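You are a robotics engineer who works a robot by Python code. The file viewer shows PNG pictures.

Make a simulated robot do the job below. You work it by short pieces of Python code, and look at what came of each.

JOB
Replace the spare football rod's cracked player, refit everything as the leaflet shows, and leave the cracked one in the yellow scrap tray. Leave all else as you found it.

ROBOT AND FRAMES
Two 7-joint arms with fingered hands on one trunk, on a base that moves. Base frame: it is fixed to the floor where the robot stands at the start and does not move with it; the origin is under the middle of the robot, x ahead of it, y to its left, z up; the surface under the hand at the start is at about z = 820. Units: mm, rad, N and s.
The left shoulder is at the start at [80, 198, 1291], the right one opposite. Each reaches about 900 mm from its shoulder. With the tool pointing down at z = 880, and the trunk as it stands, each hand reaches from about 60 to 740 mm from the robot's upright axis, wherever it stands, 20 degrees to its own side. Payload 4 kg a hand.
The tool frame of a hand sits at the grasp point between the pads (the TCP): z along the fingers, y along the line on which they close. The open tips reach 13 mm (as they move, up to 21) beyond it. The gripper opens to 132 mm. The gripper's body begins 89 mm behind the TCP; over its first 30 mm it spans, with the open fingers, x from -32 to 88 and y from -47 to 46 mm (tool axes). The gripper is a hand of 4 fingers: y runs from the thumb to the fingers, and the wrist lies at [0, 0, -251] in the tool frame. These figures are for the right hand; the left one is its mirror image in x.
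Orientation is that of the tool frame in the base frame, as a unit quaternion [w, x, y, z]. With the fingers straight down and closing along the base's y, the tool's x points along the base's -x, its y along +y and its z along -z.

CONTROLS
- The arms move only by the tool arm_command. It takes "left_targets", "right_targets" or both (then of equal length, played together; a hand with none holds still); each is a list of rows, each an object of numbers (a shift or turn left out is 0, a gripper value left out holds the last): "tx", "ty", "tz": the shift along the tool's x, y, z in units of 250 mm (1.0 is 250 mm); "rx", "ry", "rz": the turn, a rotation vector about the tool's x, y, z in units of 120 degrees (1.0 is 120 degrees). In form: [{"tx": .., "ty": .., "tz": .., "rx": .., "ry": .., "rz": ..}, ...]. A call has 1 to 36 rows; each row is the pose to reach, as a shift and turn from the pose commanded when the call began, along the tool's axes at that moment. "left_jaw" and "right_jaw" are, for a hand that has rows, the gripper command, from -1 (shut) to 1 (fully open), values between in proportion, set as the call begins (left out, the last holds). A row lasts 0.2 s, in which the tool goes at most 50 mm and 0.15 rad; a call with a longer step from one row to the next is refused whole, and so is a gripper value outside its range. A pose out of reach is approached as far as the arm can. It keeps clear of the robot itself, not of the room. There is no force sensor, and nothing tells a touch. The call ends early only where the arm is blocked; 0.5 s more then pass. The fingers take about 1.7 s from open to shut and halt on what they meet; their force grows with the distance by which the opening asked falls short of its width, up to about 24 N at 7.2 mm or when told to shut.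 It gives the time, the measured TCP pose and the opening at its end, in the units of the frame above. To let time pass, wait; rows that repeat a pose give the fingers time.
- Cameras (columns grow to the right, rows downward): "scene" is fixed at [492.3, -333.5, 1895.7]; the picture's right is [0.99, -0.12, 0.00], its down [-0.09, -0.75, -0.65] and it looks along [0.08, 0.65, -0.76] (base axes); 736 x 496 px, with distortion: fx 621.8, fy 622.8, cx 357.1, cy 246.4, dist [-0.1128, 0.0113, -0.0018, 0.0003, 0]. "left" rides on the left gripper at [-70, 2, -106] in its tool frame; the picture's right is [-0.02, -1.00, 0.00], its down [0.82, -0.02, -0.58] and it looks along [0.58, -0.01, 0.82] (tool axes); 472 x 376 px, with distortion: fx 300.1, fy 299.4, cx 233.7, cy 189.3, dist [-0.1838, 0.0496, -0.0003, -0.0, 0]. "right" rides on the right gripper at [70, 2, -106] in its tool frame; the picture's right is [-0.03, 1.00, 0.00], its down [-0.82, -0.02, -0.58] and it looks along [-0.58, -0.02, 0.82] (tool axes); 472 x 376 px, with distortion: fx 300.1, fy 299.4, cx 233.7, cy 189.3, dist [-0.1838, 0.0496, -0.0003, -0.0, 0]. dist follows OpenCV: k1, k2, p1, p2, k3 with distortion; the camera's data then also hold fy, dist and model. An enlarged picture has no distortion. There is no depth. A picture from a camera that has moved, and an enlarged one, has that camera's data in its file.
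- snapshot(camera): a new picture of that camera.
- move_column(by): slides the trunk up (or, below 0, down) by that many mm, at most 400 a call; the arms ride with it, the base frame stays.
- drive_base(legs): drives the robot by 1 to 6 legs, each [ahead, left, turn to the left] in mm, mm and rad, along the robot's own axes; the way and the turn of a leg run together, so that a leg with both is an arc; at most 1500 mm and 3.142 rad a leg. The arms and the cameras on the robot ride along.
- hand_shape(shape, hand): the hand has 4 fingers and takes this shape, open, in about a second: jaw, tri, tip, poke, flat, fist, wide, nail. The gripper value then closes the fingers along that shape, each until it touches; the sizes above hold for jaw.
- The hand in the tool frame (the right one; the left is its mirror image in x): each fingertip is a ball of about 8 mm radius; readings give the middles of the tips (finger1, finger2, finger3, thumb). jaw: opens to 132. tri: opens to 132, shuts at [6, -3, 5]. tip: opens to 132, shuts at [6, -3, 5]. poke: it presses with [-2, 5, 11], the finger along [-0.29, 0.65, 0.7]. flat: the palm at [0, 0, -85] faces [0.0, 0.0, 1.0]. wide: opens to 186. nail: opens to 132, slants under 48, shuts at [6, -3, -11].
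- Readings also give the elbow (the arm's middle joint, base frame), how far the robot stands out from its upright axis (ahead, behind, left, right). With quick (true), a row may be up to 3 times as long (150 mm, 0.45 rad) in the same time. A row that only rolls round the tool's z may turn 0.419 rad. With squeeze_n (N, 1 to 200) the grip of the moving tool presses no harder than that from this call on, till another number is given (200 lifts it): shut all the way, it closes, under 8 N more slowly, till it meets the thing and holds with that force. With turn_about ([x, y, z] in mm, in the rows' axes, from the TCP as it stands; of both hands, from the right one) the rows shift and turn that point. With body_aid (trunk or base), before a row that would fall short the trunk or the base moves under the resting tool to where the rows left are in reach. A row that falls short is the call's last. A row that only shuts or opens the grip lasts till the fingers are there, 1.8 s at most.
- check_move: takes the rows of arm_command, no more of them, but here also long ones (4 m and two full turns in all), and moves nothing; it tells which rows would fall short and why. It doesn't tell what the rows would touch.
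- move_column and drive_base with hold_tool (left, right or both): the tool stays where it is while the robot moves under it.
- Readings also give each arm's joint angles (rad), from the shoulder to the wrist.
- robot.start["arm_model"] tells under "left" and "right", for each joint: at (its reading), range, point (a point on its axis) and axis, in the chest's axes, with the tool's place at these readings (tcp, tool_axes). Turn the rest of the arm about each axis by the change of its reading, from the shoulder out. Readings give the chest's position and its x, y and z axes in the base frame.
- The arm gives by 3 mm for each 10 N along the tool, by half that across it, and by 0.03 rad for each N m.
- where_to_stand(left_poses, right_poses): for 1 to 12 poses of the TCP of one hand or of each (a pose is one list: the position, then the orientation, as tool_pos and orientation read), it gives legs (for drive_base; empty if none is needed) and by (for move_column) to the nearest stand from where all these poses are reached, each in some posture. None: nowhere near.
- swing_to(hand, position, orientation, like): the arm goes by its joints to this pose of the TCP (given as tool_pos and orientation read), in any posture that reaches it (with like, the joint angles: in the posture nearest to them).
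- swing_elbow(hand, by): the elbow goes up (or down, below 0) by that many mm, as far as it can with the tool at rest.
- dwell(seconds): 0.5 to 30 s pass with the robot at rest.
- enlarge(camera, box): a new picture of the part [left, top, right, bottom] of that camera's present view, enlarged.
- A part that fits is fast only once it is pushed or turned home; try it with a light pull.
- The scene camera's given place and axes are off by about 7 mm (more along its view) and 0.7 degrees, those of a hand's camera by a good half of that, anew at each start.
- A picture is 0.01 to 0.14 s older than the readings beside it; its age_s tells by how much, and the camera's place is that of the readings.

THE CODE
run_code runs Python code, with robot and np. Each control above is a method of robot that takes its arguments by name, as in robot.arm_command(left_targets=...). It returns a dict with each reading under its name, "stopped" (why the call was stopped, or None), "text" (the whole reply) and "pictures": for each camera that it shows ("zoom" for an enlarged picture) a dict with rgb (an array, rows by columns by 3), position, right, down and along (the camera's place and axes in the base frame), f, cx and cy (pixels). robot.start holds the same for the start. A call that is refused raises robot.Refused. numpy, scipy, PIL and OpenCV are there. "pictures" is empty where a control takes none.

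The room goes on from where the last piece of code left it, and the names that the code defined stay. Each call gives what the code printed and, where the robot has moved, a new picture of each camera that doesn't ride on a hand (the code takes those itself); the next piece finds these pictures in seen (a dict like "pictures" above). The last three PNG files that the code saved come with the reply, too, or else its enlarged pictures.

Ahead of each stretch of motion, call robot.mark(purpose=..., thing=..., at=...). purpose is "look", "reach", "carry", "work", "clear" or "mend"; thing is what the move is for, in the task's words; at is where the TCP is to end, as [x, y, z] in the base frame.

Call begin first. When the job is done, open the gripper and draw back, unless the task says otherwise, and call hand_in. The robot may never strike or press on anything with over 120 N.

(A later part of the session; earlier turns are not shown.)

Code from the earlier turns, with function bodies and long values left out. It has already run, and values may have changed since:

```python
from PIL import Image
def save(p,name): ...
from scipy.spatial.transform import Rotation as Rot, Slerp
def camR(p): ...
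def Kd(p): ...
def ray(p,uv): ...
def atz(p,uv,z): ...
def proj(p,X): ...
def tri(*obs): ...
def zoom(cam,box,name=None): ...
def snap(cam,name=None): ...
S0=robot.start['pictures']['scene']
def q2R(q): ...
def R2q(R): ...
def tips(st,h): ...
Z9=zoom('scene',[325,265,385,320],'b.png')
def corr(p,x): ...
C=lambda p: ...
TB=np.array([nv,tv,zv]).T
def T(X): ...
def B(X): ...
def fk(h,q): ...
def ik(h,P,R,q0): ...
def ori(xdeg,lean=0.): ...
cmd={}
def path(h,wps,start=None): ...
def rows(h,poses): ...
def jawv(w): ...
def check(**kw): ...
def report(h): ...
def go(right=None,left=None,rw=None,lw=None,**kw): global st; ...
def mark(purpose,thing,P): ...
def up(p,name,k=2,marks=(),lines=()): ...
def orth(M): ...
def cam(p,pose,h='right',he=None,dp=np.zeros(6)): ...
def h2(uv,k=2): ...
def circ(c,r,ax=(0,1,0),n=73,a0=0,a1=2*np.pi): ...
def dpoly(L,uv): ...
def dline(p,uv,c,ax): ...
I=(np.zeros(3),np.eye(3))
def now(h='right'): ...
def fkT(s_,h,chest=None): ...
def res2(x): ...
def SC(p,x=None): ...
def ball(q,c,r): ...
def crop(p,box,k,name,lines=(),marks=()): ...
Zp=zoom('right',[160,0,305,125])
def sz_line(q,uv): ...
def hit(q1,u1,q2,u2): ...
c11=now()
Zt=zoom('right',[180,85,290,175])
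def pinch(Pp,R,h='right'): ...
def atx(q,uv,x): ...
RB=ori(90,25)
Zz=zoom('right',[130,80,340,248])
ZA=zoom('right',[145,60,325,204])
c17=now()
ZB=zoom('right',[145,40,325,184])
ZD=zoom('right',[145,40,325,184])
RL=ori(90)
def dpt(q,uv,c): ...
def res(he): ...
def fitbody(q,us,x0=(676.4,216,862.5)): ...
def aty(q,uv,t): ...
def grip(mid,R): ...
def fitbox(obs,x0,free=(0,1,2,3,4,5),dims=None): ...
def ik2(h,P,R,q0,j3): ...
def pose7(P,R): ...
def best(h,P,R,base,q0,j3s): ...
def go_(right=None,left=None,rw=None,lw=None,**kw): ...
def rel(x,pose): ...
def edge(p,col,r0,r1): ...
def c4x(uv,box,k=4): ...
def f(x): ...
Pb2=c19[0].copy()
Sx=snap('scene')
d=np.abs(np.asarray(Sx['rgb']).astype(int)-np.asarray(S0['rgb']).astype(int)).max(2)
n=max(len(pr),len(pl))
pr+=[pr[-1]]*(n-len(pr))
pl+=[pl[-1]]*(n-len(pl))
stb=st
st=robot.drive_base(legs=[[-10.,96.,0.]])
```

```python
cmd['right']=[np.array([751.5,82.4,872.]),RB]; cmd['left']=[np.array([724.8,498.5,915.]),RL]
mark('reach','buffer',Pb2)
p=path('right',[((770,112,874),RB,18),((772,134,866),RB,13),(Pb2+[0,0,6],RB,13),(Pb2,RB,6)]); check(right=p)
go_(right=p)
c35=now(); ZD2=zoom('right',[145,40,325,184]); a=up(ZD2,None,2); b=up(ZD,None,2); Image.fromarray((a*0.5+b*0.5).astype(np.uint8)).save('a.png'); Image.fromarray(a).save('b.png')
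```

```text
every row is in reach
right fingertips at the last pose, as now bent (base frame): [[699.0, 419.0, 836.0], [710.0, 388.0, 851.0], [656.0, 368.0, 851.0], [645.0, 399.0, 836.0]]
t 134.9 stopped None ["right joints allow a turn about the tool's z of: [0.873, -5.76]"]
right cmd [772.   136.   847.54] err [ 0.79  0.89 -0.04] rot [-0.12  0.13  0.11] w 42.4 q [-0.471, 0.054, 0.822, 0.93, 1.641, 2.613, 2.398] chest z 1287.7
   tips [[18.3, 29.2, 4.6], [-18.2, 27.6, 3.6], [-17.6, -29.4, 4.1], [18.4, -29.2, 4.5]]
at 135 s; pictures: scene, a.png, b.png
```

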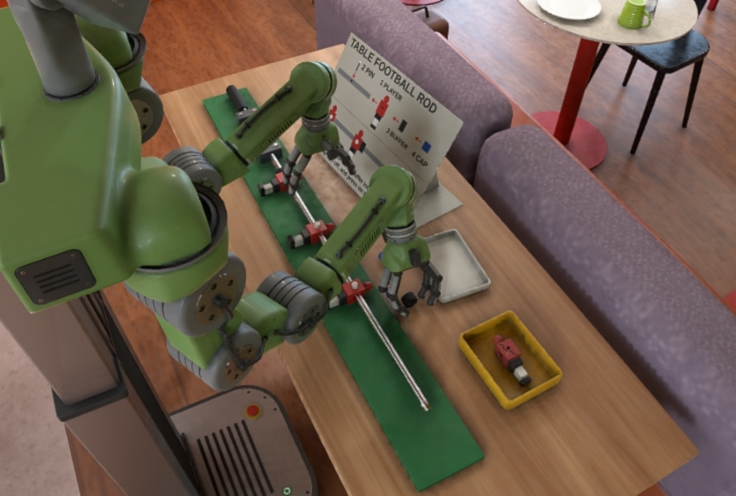

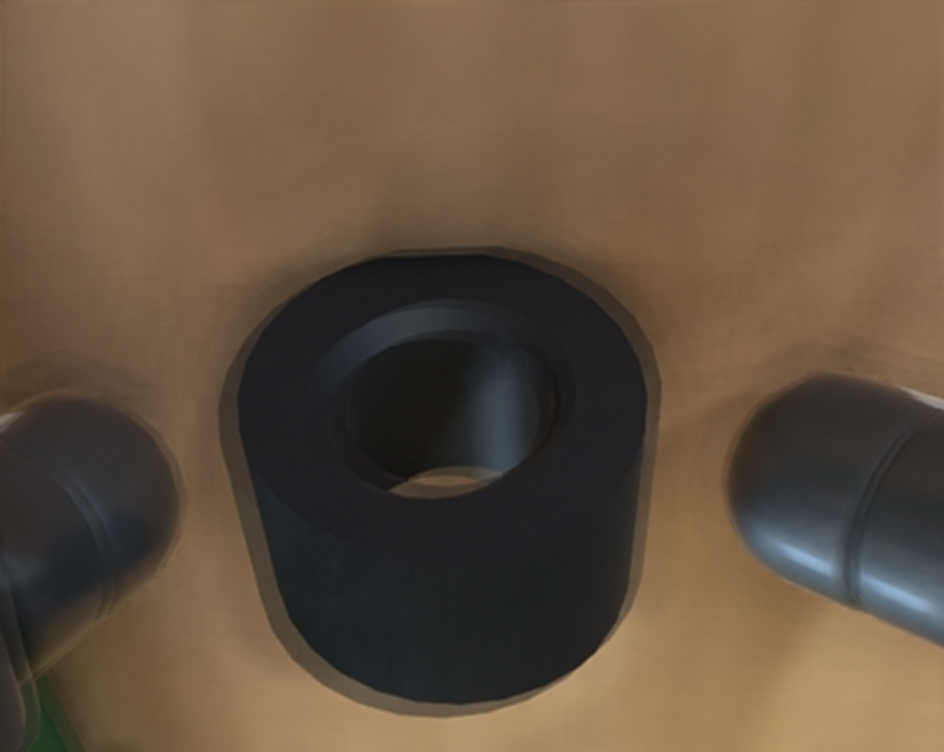

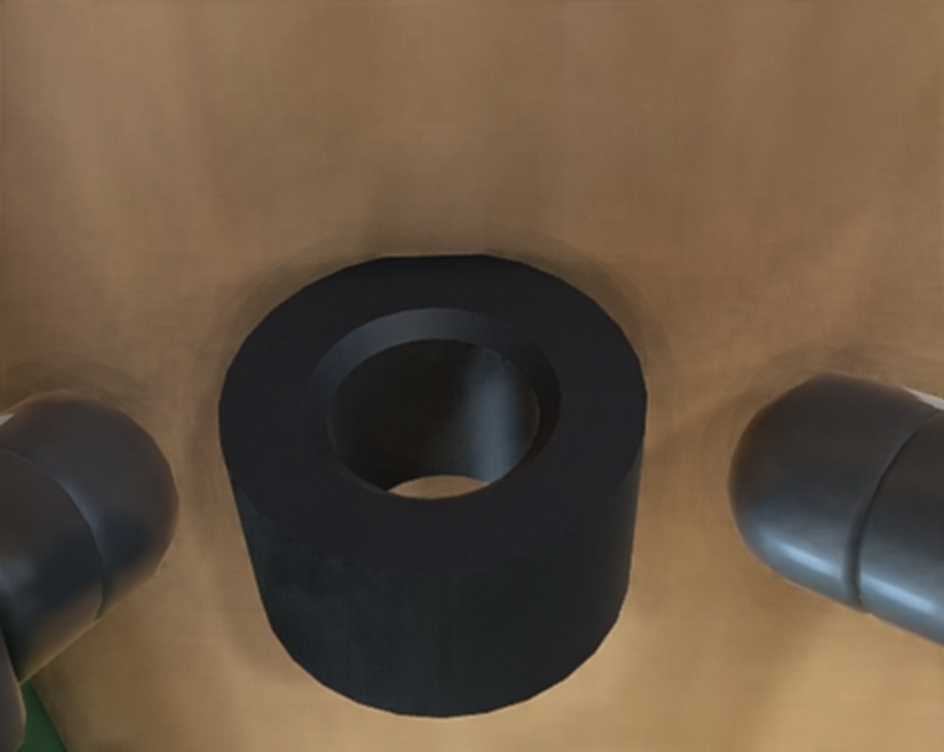

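```python
off=np.array([-1.2,0.6,1.3])
Pq=Pb2+off+[0,-0.6,0]
mark('reach','buffer',Pq)
go_(right=[(Pq,RB)]*6,rw=18)
ZD3=zoom('right',[145,40,325,184])
Pi=c17[0]+off+[0,-1.5,0]
mark('carry','buffer',Pi)
p=path('right',[(Pq+[0,0,10],RB,10),(Pq+[0,-20,36],RB,20),((735,-50,882),RB,38),((690,-124,880),RB,30),(Pi+[0,0,6],RB,12),(Pi,RB,6)]); check(right=p)
go_(right=p)
c36=now(); ZB2=zoom('right',[145,40,325,184]); a=up(ZB2,None,2); b=up(ZB,None,2); Image.fromarray((a*0.5+b*0.5).astype(np.uint8)).save('a.png'); Image.fromarray(a).save('b.png')
```

```text
t 136.6 stopped None ["right joints allow a turn about the tool's z of: [0.873, -5.76]"]
right cmd [770.8  136.   848.84] err [ 0.21  0.7  -0.44] rot [0.04 0.1  0.12] w 22.6 q [-0.473, 0.042, 0.834, 0.934, 1.634, 2.621, 2.391] chest z 1287.6
   tips [[18.2, 19.9, 4.5], [-18.0, 4.5, 0.2], [-17.7, -5.1, -0.1], [18.4, -18.4, 4.9]]
every row is in reach
right fingertips at the last pose, as now bent (base frame): [[693.0, 139.0, 852.0], [690.0, 105.0, 872.0], [681.0, 102.0, 872.0], [657.0, 126.0, 853.0]]
t 140.2 stopped None ["right joints allow a turn about the tool's z of: [1.396, -0.524]"]
right cmd [ 677.3  -124.3   862.94] err [ 2.51 -0.82  0.86] rot [0.04 0.1  0.12] w 21.4 q [0.152, -0.503, 0.99, 1.477, 1.801, 2.368, 1.944] chest z 1288.6
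   tips [[18.2, 19.9, 4.5], [-17.9, 6.1, -0.1], [-18.5, -6.4, 0.6], [17.8, -20.2, 4.9]]
at 140 s; pictures: scene, a.png, b.png
```

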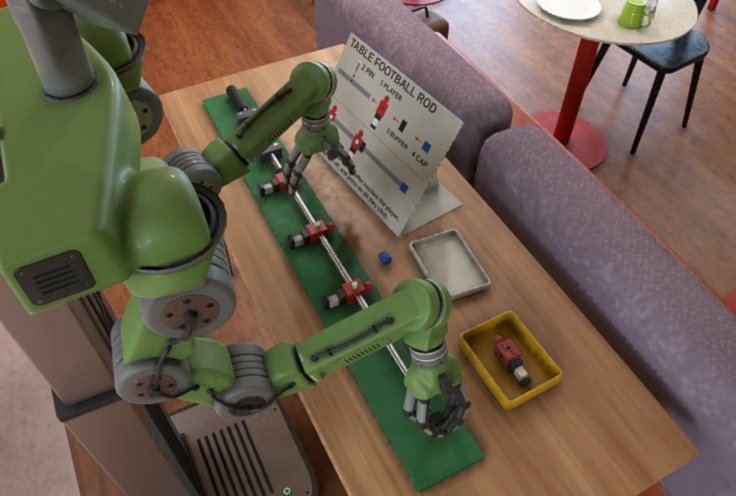

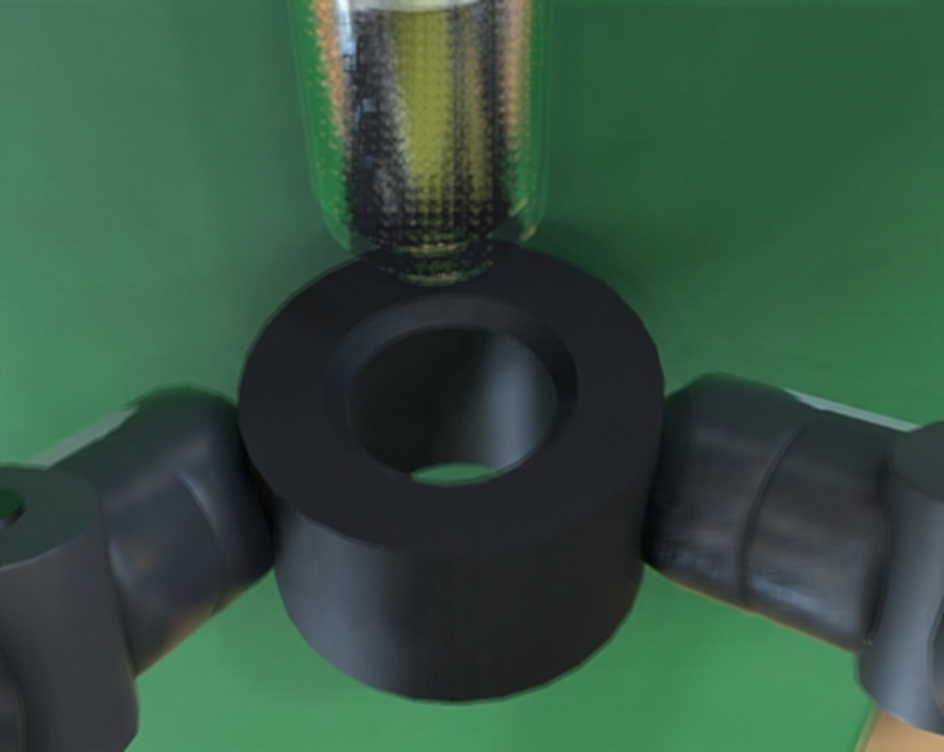

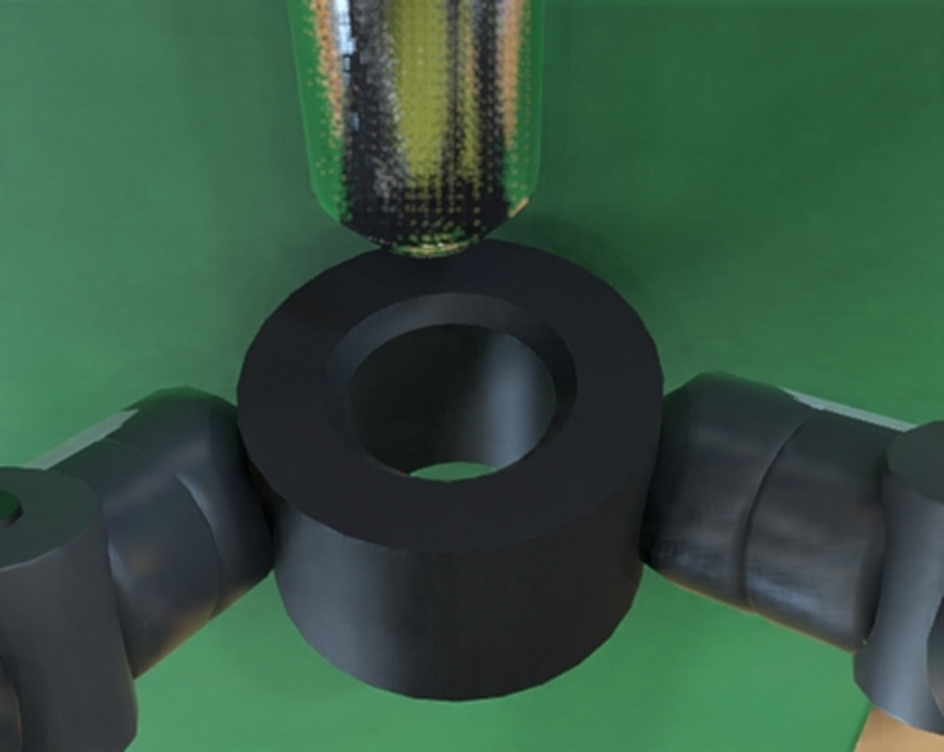

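```python
P=cmd['right'][0]+[-0.4,0,0]; Pe=P+[0,50,0]
mark('work','buffer',Pe)
go_(right=path('right',[(P+[0,8,0],RB,8),(P+[0,26,0],RB,3.6),(Pe,RB,8)]))
c37=now(); ZA2=zoom('right',[145,60,325,204]); a=up(ZA2,None,2); b=up(ZA,None,2); Image.fromarray((a*0.5+b*0.5).astype(np.uint8)).save('a.png'); R37=snap('right','r.png')
```

```text
t 142.6 stopped None ["right joints allow a turn about the tool's z of: [1.396, -5.236]"]
right cmd [676.9  -74.3  862.94] err [ 1.28 -1.06  1.46] rot [-0.13  0.15  0.2 ] w 21.4 q [-0.003, -0.534, 1.012, 1.475, 1.707, 2.473, 2.005] chest z 1288.5
   tips [[18.2, 19.9, 4.5], [-17.9, 6.1, -0.1], [-18.5, -6.4, 0.6], [17.8, -20.2, 4.9]]
at 143 s; pictures: scene, a.png, r.png
```

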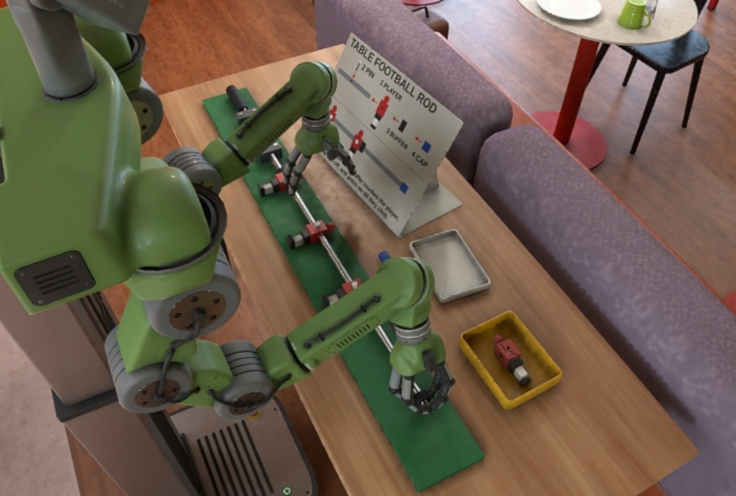

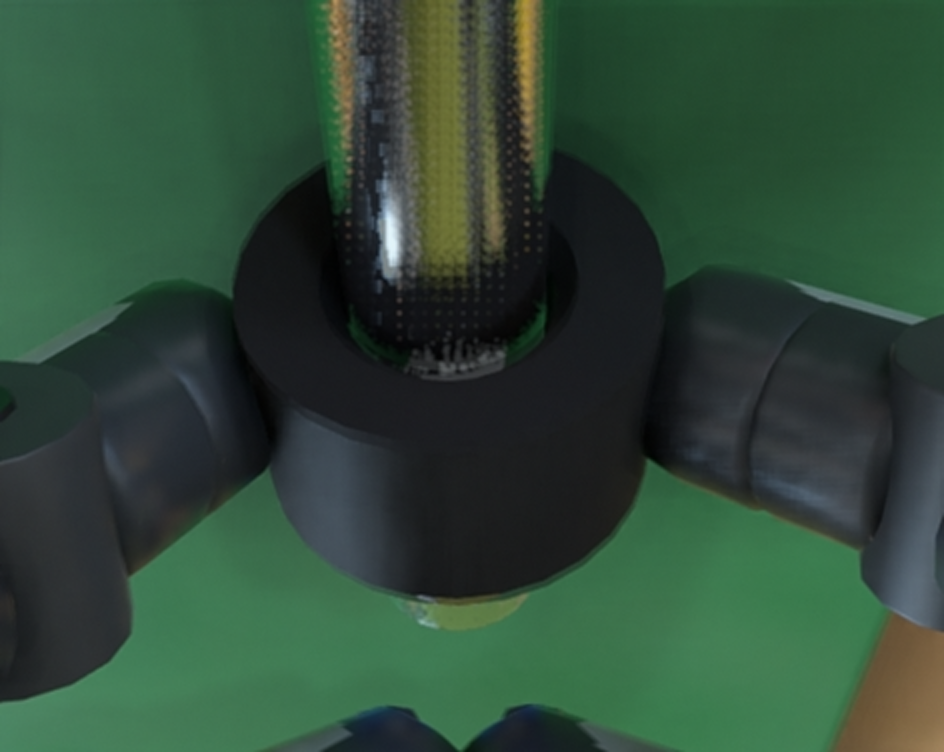

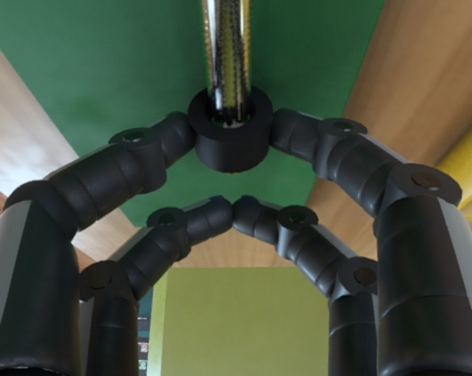

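```python
P=cmd['right'][0].copy(); Pe=np.array([677.0,169.0,862.6])
mark('work','buffer',Pe)
p=path('right',[(P+[0,14,0],RB,14),(Pe-[0,16,0],RB,22),(Pe-[0,5,0],RB,11),(Pe,RB,5)]); check(right=p)
go_(right=p)
c38=now(); Zz2=zoom('right',[130,80,340,248]); a=up(Zz2,None,2); b=up(Zz,None,2); Image.fromarray((a*0.5+b*0.5).astype(np.uint8)).save('a.png'); R38=snap('right','r.png'); Zs44=zoom('scene',[325,265,385,320],'b.png')
```

```text
every row is in reach
right fingertips at the last pose, as now bent (base frame): [[590.0, 414.0, 851.0], [588.0, 380.0, 871.0], [576.0, 375.0, 870.0], [553.0, 400.0, 851.0]]
t 146.4 stopped None ["right joints allow a turn about the tool's z of: [0.524, -5.76]"]
right cmd [677.  169.  862.6] err [-0.9  -0.93  0.2 ] rot [-0.05  0.07  0.29] w 21.2 q [-0.651, -0.326, 1.18, 0.969, 1.435, 2.88, 2.328] chest z 1291.8
   tips [[18.2, 19.9, 4.5], [-17.9, 6.8, 0.6], [-18.5, -6.4, 0.6], [19.0, -19.9, 5.0]]
at 146 s; pictures: scene, a.png, r.png, b.png
```

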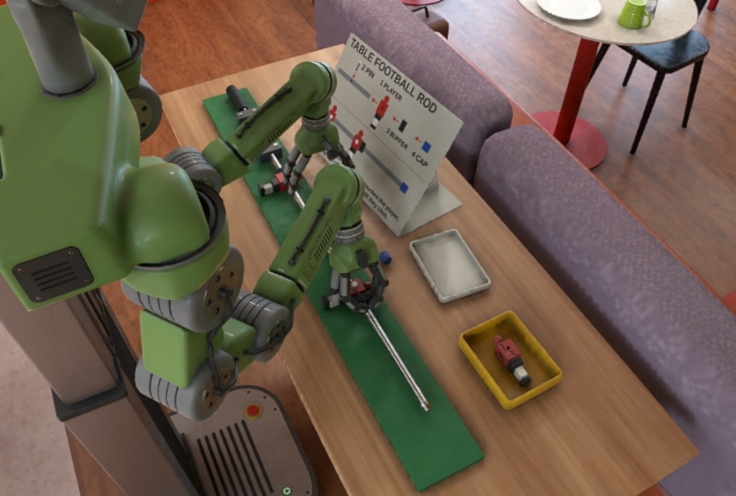

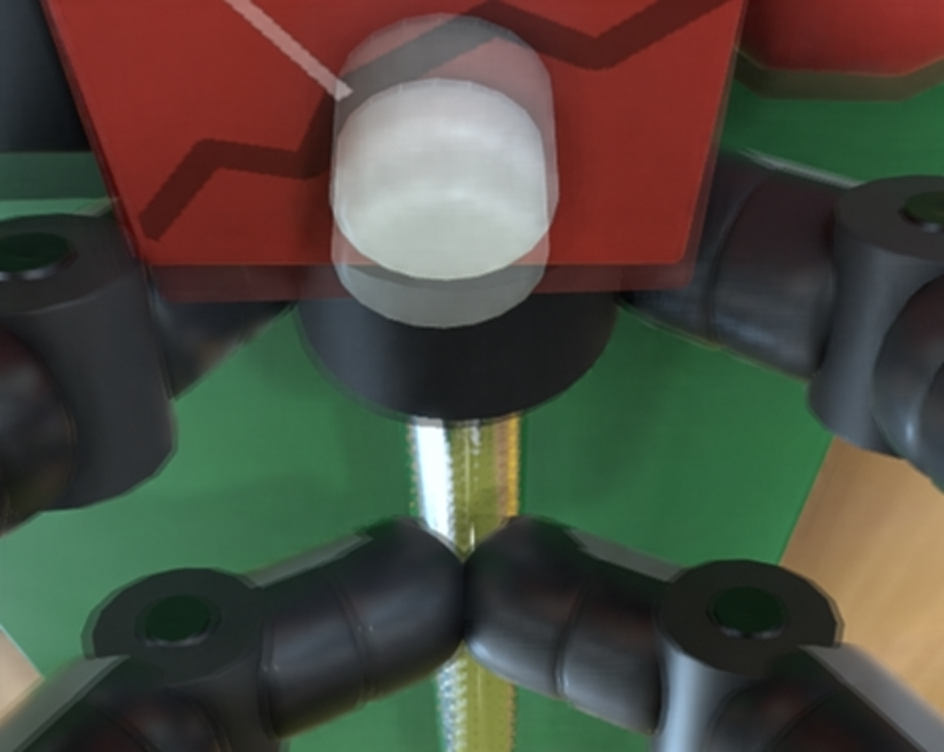

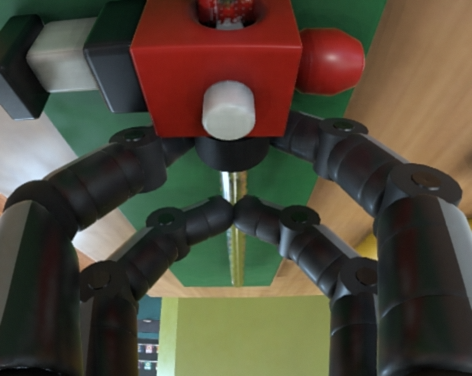

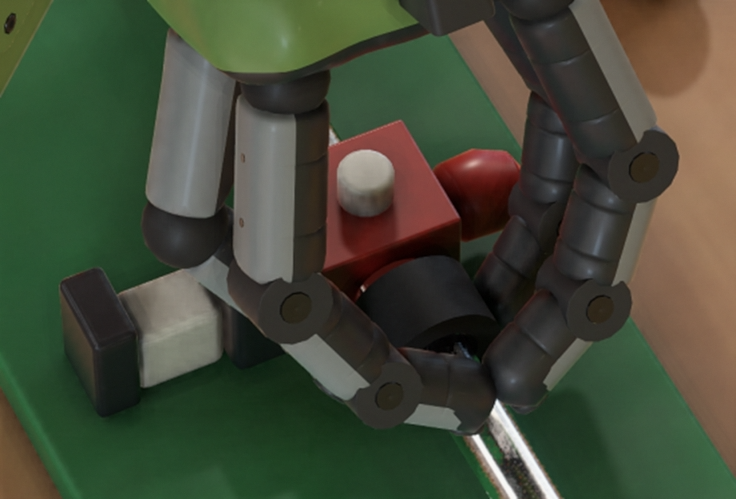

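```python
P=cmd['right'][0].copy(); Pe=P+[0.4,5.6,0]
mark('work','buffer',Pe)
go_(right=path('right',[(Pe,RB,1.5)]))
c39=now(); Zz3=zoom('right',[130,80,340,248]); up(Zz3,'a.png',2); Zs45=zoom('scene',[325,265,385,320]); crop(Zs45,[300,180,530,380],4,'b.png'); crop(Z9,[300,180,530,380],4,'c.png')
```

```text
t 147.6 stopped None ["right joints allow a turn about the tool's z of: [0.524, -5.76]"]
right cmd [677.4 174.6 862.6] err [-0.01 -1.03 -0.9 ] rot [-0.31  0.05  0.39] w 21.6 q [-0.66, -0.316, 1.194, 0.929, 1.487, 2.829, 2.391] chest z 1293.7
   tips [[18.2, 19.9, 4.5], [-18.1, 6.4, 0.1], [-18.2, -5.5, 0.9], [17.8, -19.1, 5.1]]
at 148 s; pictures: scene, a.png, b.png, c.png
```

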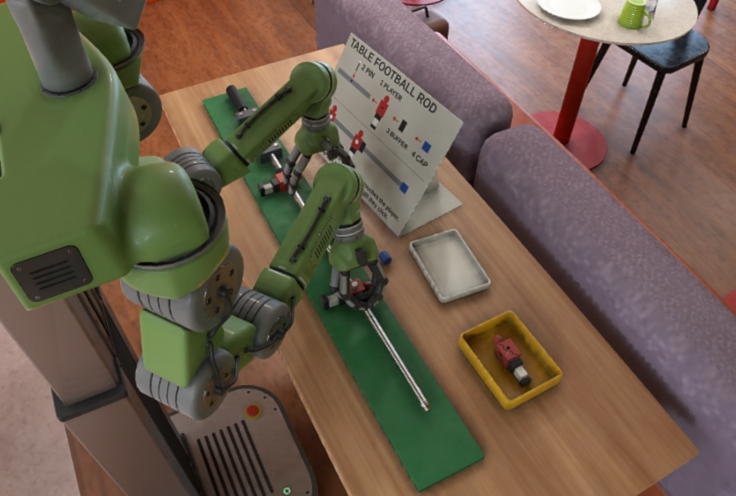

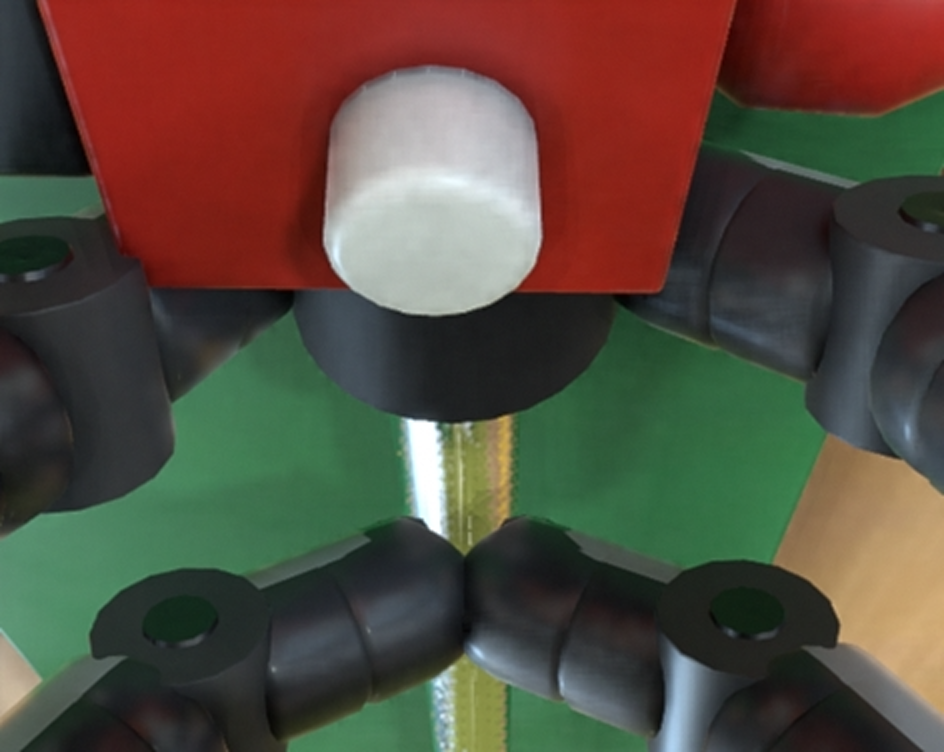

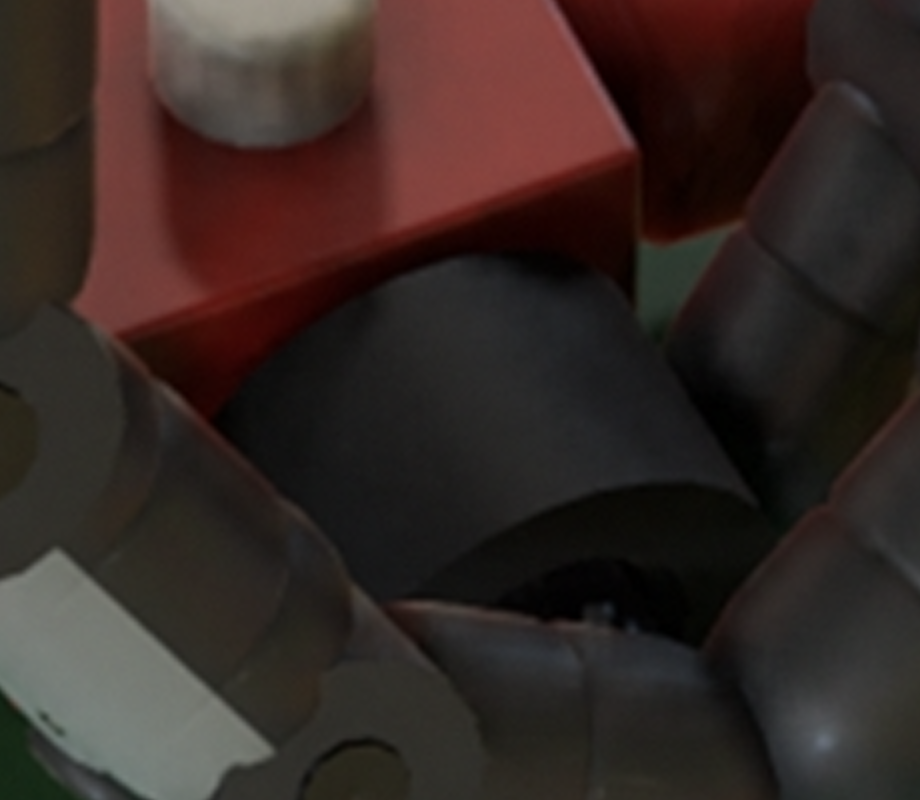

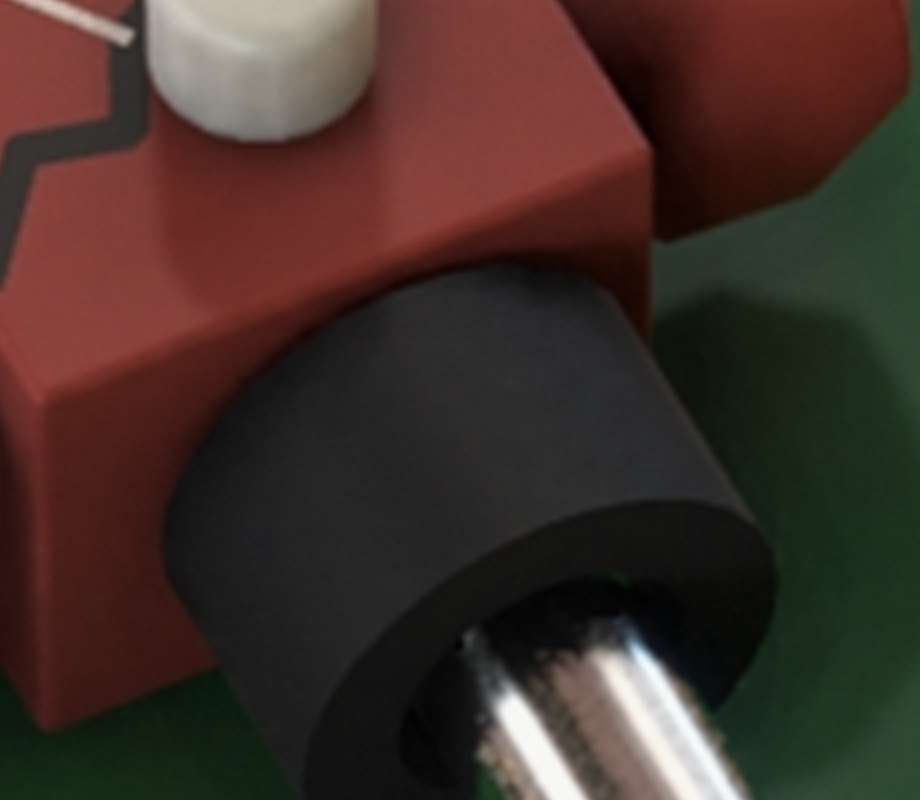

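```python
P=cmd['right'][0].copy()
mark('clear','buffer',P+[0,-2,38])
go_(right=[(P+[0,-0.4,0],RB)]*4+[(P+[0,-1.5,3],RB)],rw=44)
stb=st; st=robot.move_column(by=35.)
for h in ('right','left'): cmd[h][0]=cmd[h][0]+[0,0,35]; report(h)
print(st['stopped'])
Zs46=zoom('scene',[325,265,385,320]); save(Zs46,'a.png'); crop(Zs46,[300,180,530,380],4,'b.png')
```

```text
t 150.0 stopped None ["right joints allow a turn about the tool's z of: [0.524, -5.76]"]
right cmd [677.4 173.1 865.6] err [ 0.63 -0.41  0.9 ] rot [-0.11  0.16  0.27] w 42.7 q [-0.658, -0.323, 1.211, 0.922, 1.478, 2.838, 2.381] chest z 1294.3
   tips [[18.5, 29.8, 4.3], [-18.7, 30.5, 4.6], [-17.7, -29.2, 5.1], [18.5, -29.3, 5.2]]
right cmd [677.4 173.1 900.6] err [ 0.56 -0.59 -0.7 ] rot [-0.03  0.25  0.34] w 42.7 q [-0.656, -0.353, 1.297, 0.84, 1.566, 2.747, 2.473] chest z 1327.1
   tips [[18.5, 29.8, 4.3], [-18.7, 30.5, 4.6], [-17.7, -29.2, 5.1], [18.5, -29.3, 5.2]]
left cmd [724.8 498.5 950. ] err [ 0.95 -1.95  1.2 ] rot [ 0.16 -0.03 -0.03] w 132.2 q [0.185, -0.459, 1.401, 1.065, 1.129, -2.679, 0.944] chest z 1327.1
   tips [[-18.6, 73.9, 4.1], [18.1, 73.3, 4.9], [18.0, -73.9, 4.9], [-19.6, -75.1, 5.1]]
None
at 151 s; pictures: scene, a.png, b.png
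```

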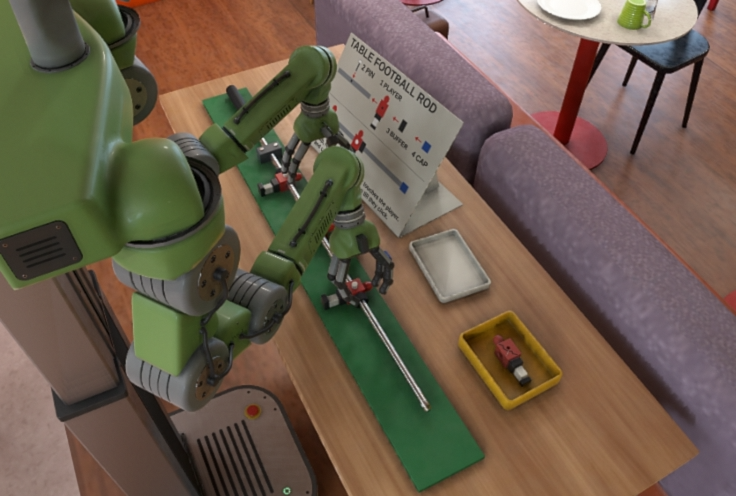

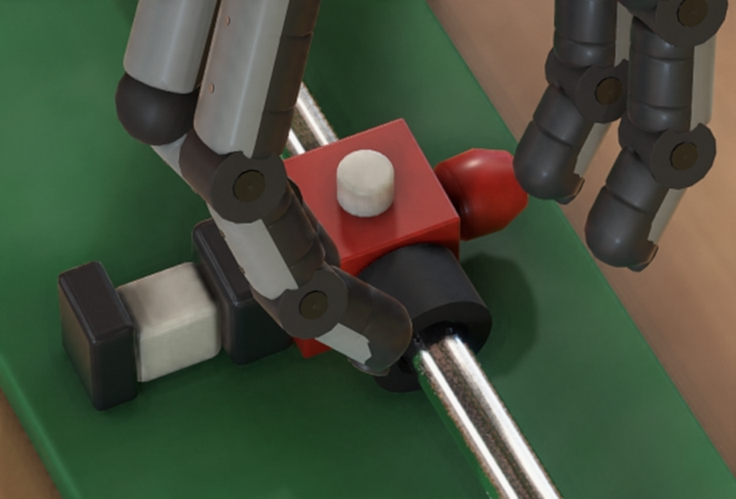

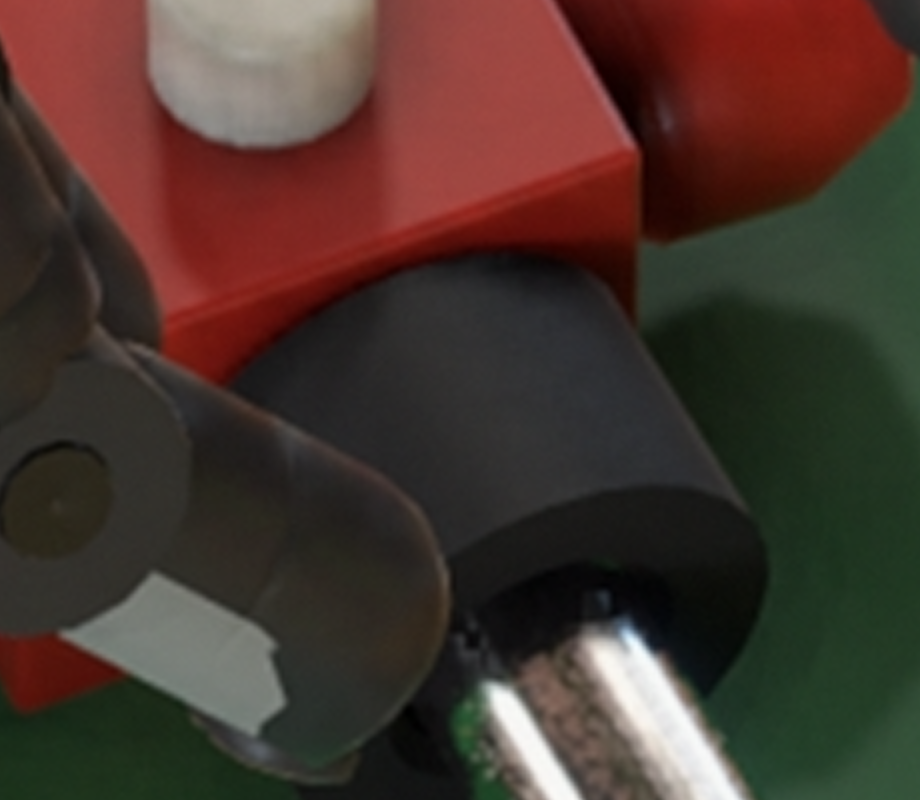

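```python
RC=ori(90); Pc=c11[0]+np.array([-0.5,1.0,1.8])+[0,-3,0]
mark('reach','cap',Pc+[0,0,25])
p=path('right',[((725,174,904),ori(90,14),18),((772,205,895),ori(90,4),22),(Pc+[0,0,42],RC,26),(Pc+[0,0,25],RC,17)]); check(right=p)
go_(right=p,rw=36)
c40=now(); R40=snap('right','r.png'); Z40=zoom('right',[180,50,290,175]); q=cam(Z40,c40)
capm0=c11[0]+np.array([-0.5,1.0,1.8])+RC@np.array([27.3,0,5.2])
up(Z40,'a.png',2,lines=[proj(q,circ(capm0,11.55)),proj(q,circ(capm0-[0,15.6,0],11.55))])
qq=cam(Zt,c11); up(Zt,'b.png',2,lines=[proj(qq,circ(c11[0]+RC@np.array([27.3,0,5.2]),11.55)),proj(qq,circ(c11[0]+RC@np.array([27.3-15.6,0,5.2]),11.55))])
```

```text
every row is in reach
right fingertips at the last pose, as now bent (base frame): [[667.0, 538.0, 857.0], [679.0, 504.0, 857.0], [623.0, 483.0, 857.0], [610.0, 517.0, 856.0]]
t 153.6 stopped None ["right joints allow a turn about the tool's z of: [0.175, -5.934]"]
right cmd [781.5 255.  861.3] err [-0.69 -0.16  1.5 ] rot [-0.13  0.19  0.32] w 35.7 q [-0.487, 0.155, 0.677, 0.984, 2.304, 2.292, 2.787] chest z 1327.5
   tips [[17.5, 25.3, 4.8], [-17.4, 25.7, 4.9], [-18.5, -25.6, 4.4], [17.7, -25.2, 4.7]]
at 154 s; pictures: scene, r.png, a.png, b.png
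```

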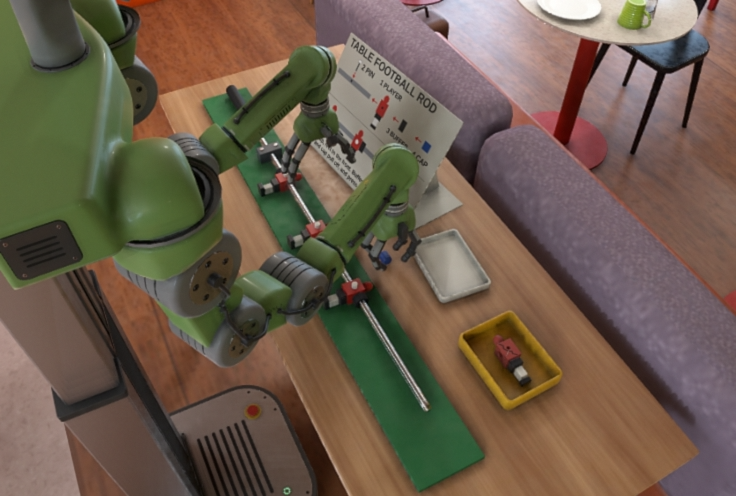

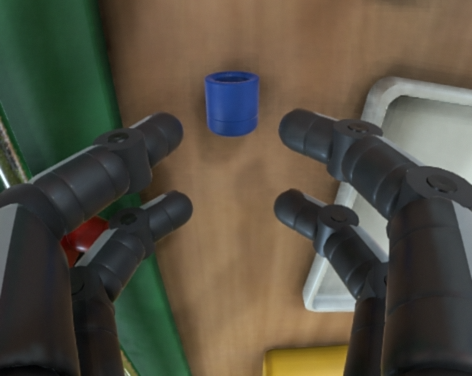

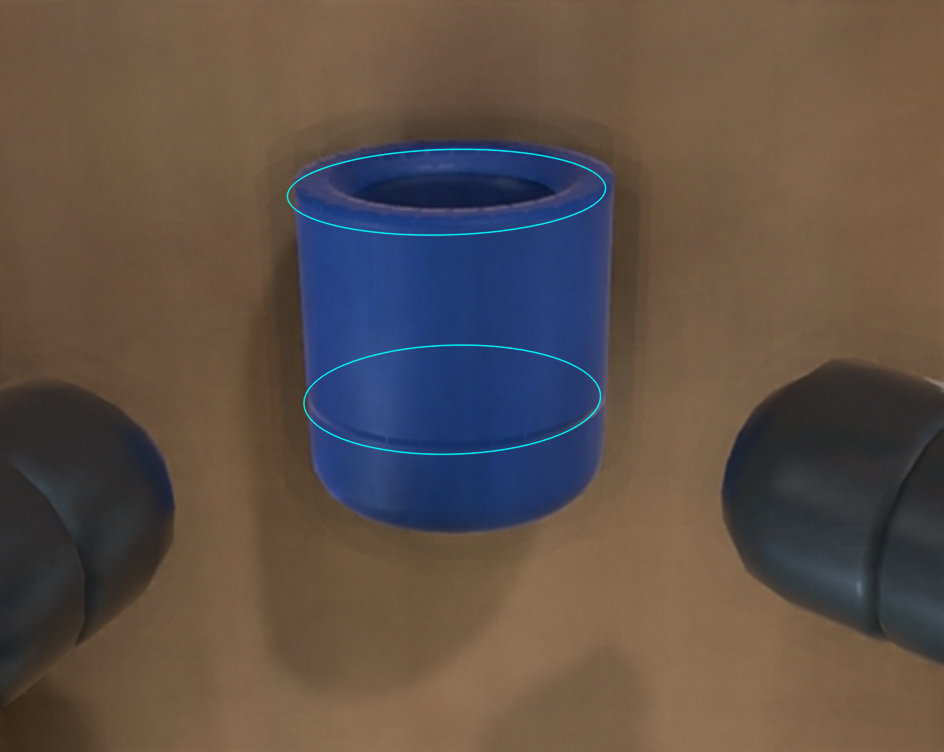

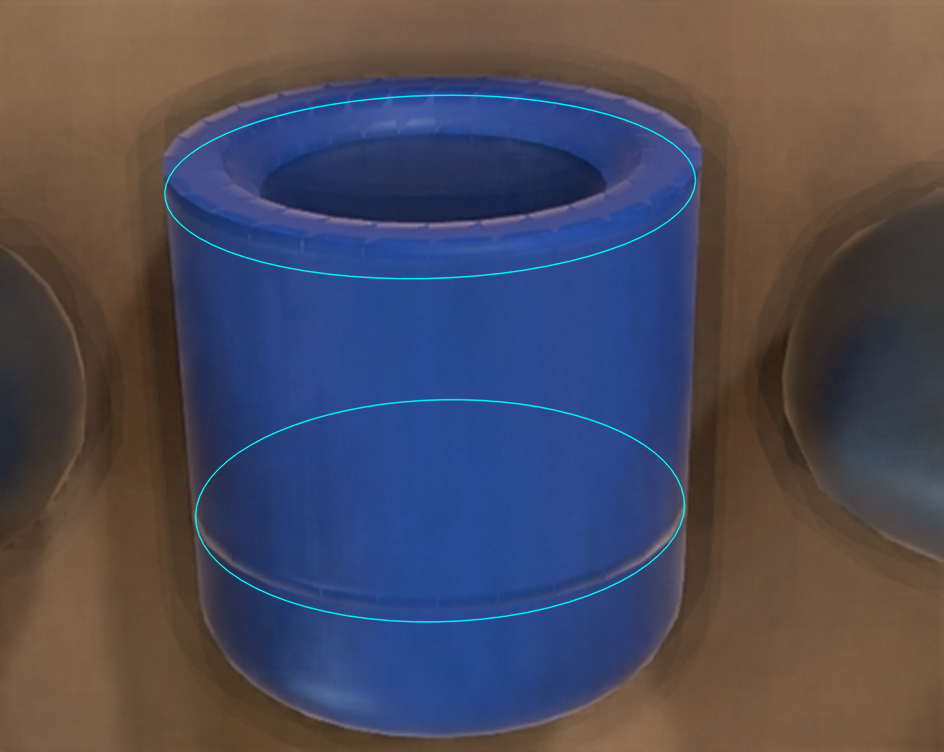

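```python
Pc=Pc+[0.6,0.4,0.2]
mark('reach','cap',Pc)
go_(right=path('right',[(Pc+[0,0,6],RC,10),(Pc,RC,6)]))
c41=now(); Z41=zoom('right',[180,75,290,175]); q=cam(Z41,c41)
cm=c41[0]+RC@np.array([30.7,0,5.2])
up(Z41,'a.png',2,lines=[proj(q,circ(cm,11.55)),proj(q,circ(cm-[0,15.6,0],11.55))],marks=proj(cam(Z41,I),[[18,0,5]]).reshape(-1,2))
```

```text
t 154.5 stopped None ["right joints allow a turn about the tool's z of: [0.175, -6.109]"]
right cmd [782.1 255.4 836.5] err [-0.52 -0.21  1.6 ] rot [-0.23  0.12  0.32] w 35.7 q [-0.485, 0.182, 0.599, 0.977, 2.365, 2.196, 2.847] chest z 1327.4
   tips [[17.5, 25.3, 4.8], [-17.4, 25.7, 4.9], [-18.5, -25.6, 4.4], [17.7, -25.2, 4.7]]
at 155 s; pictures: scene, a.png
```

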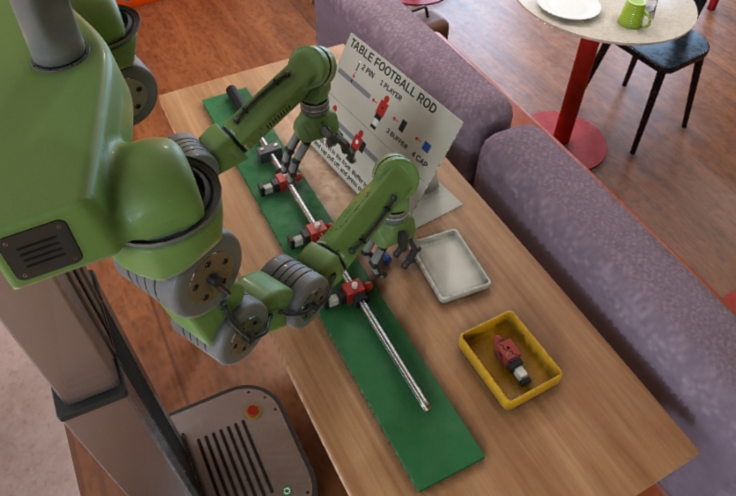

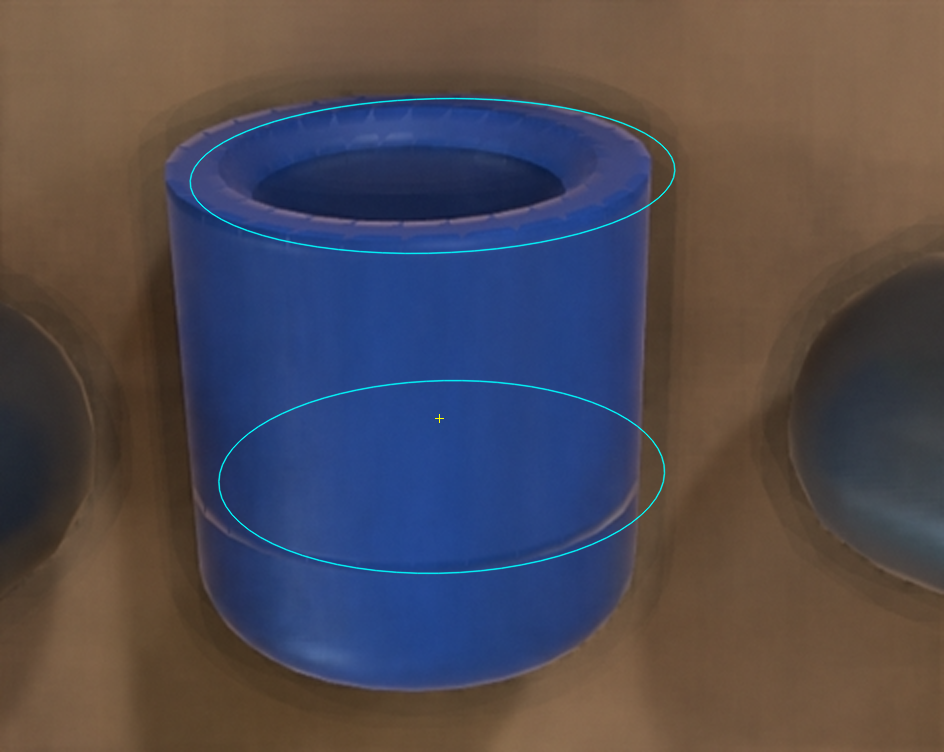

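```python
Pq=Pc+[-1.2,0,0]
mark('reach','cap',Pq)
go_(right=[(Pq,RC)]*6,rw=10)
Z42=zoom('right',[180,75,290,175])
Pi=np.array([676.8,-135.5,853.8])
mark('carry','cap',Pi)
p=path('right',[(Pq+[0,0,12],RC,12),(Pq+[0,-15,45],RC,24),((770,90,885),RC,48),((700,-110,882),RC,45),((680,-136,872),RC,22),(Pi+[0,0,5],RC,14),(Pi,RC,5)]); check(right=p)
go_(right=p)
c43=now(); Zp2=zoom('right',[160,0,305,125]); Zo2=zoom('right',[180,75,290,175]); a=up(Zp2,None,2); b=up(Zp,None,2); Image.fromarray((a*0.5+b*0.5).astype(np.uint8)).save('a.png'); Image.fromarray(a).save('b.png')
a=up(Zo2,None,2); b=up(Z42,None,2); Image.fromarray((a*0.5+b*0.5).astype(np.uint8)).save('c.png')
```

```text
t 156.1 stopped None ["right joints allow a turn about the tool's z of: [0.175, -6.109]"]
right cmd [780.9 255.4 836.5] err [-0.66 -2.38  1.4 ] rot [-0.13  0.19  0.32] w 17.0 q [-0.487, 0.173, 0.604, 0.986, 2.361, 2.199, 2.847] chest z 1327.4
   tips [[18.1, 17.8, 5.1], [-17.6, 8.0, 1.1], [-17.8, -4.7, 1.0], [18.6, -16.0, 5.3]]
every row is in reach
right fingertips at the last pose, as now bent (base frame): [[693.0, 131.0, 850.0], [696.0, 94.0, 854.0], [685.0, 89.0, 854.0], [662.0, 119.0, 850.0]]
t 160.5 stopped None ["right joints allow a turn about the tool's z of: [1.396, -4.887]"]
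right cmd [ 676.8 -135.5  853.8] err [1.89 0.98 0.5 ] rot [-0.13  0.19  0.32] w 15.5 q [0.475, -0.391, 0.981, 1.279, 2.244, 2.377, 1.766] chest z 1327.4
   tips [[18.3, 15.4, 5.9], [-17.6, 6.3, 0.4], [-17.8, -4.7, 1.0], [18.6, -16.0, 5.3]]
at 161 s; pictures: scene, a.png, b.png, c.png
```

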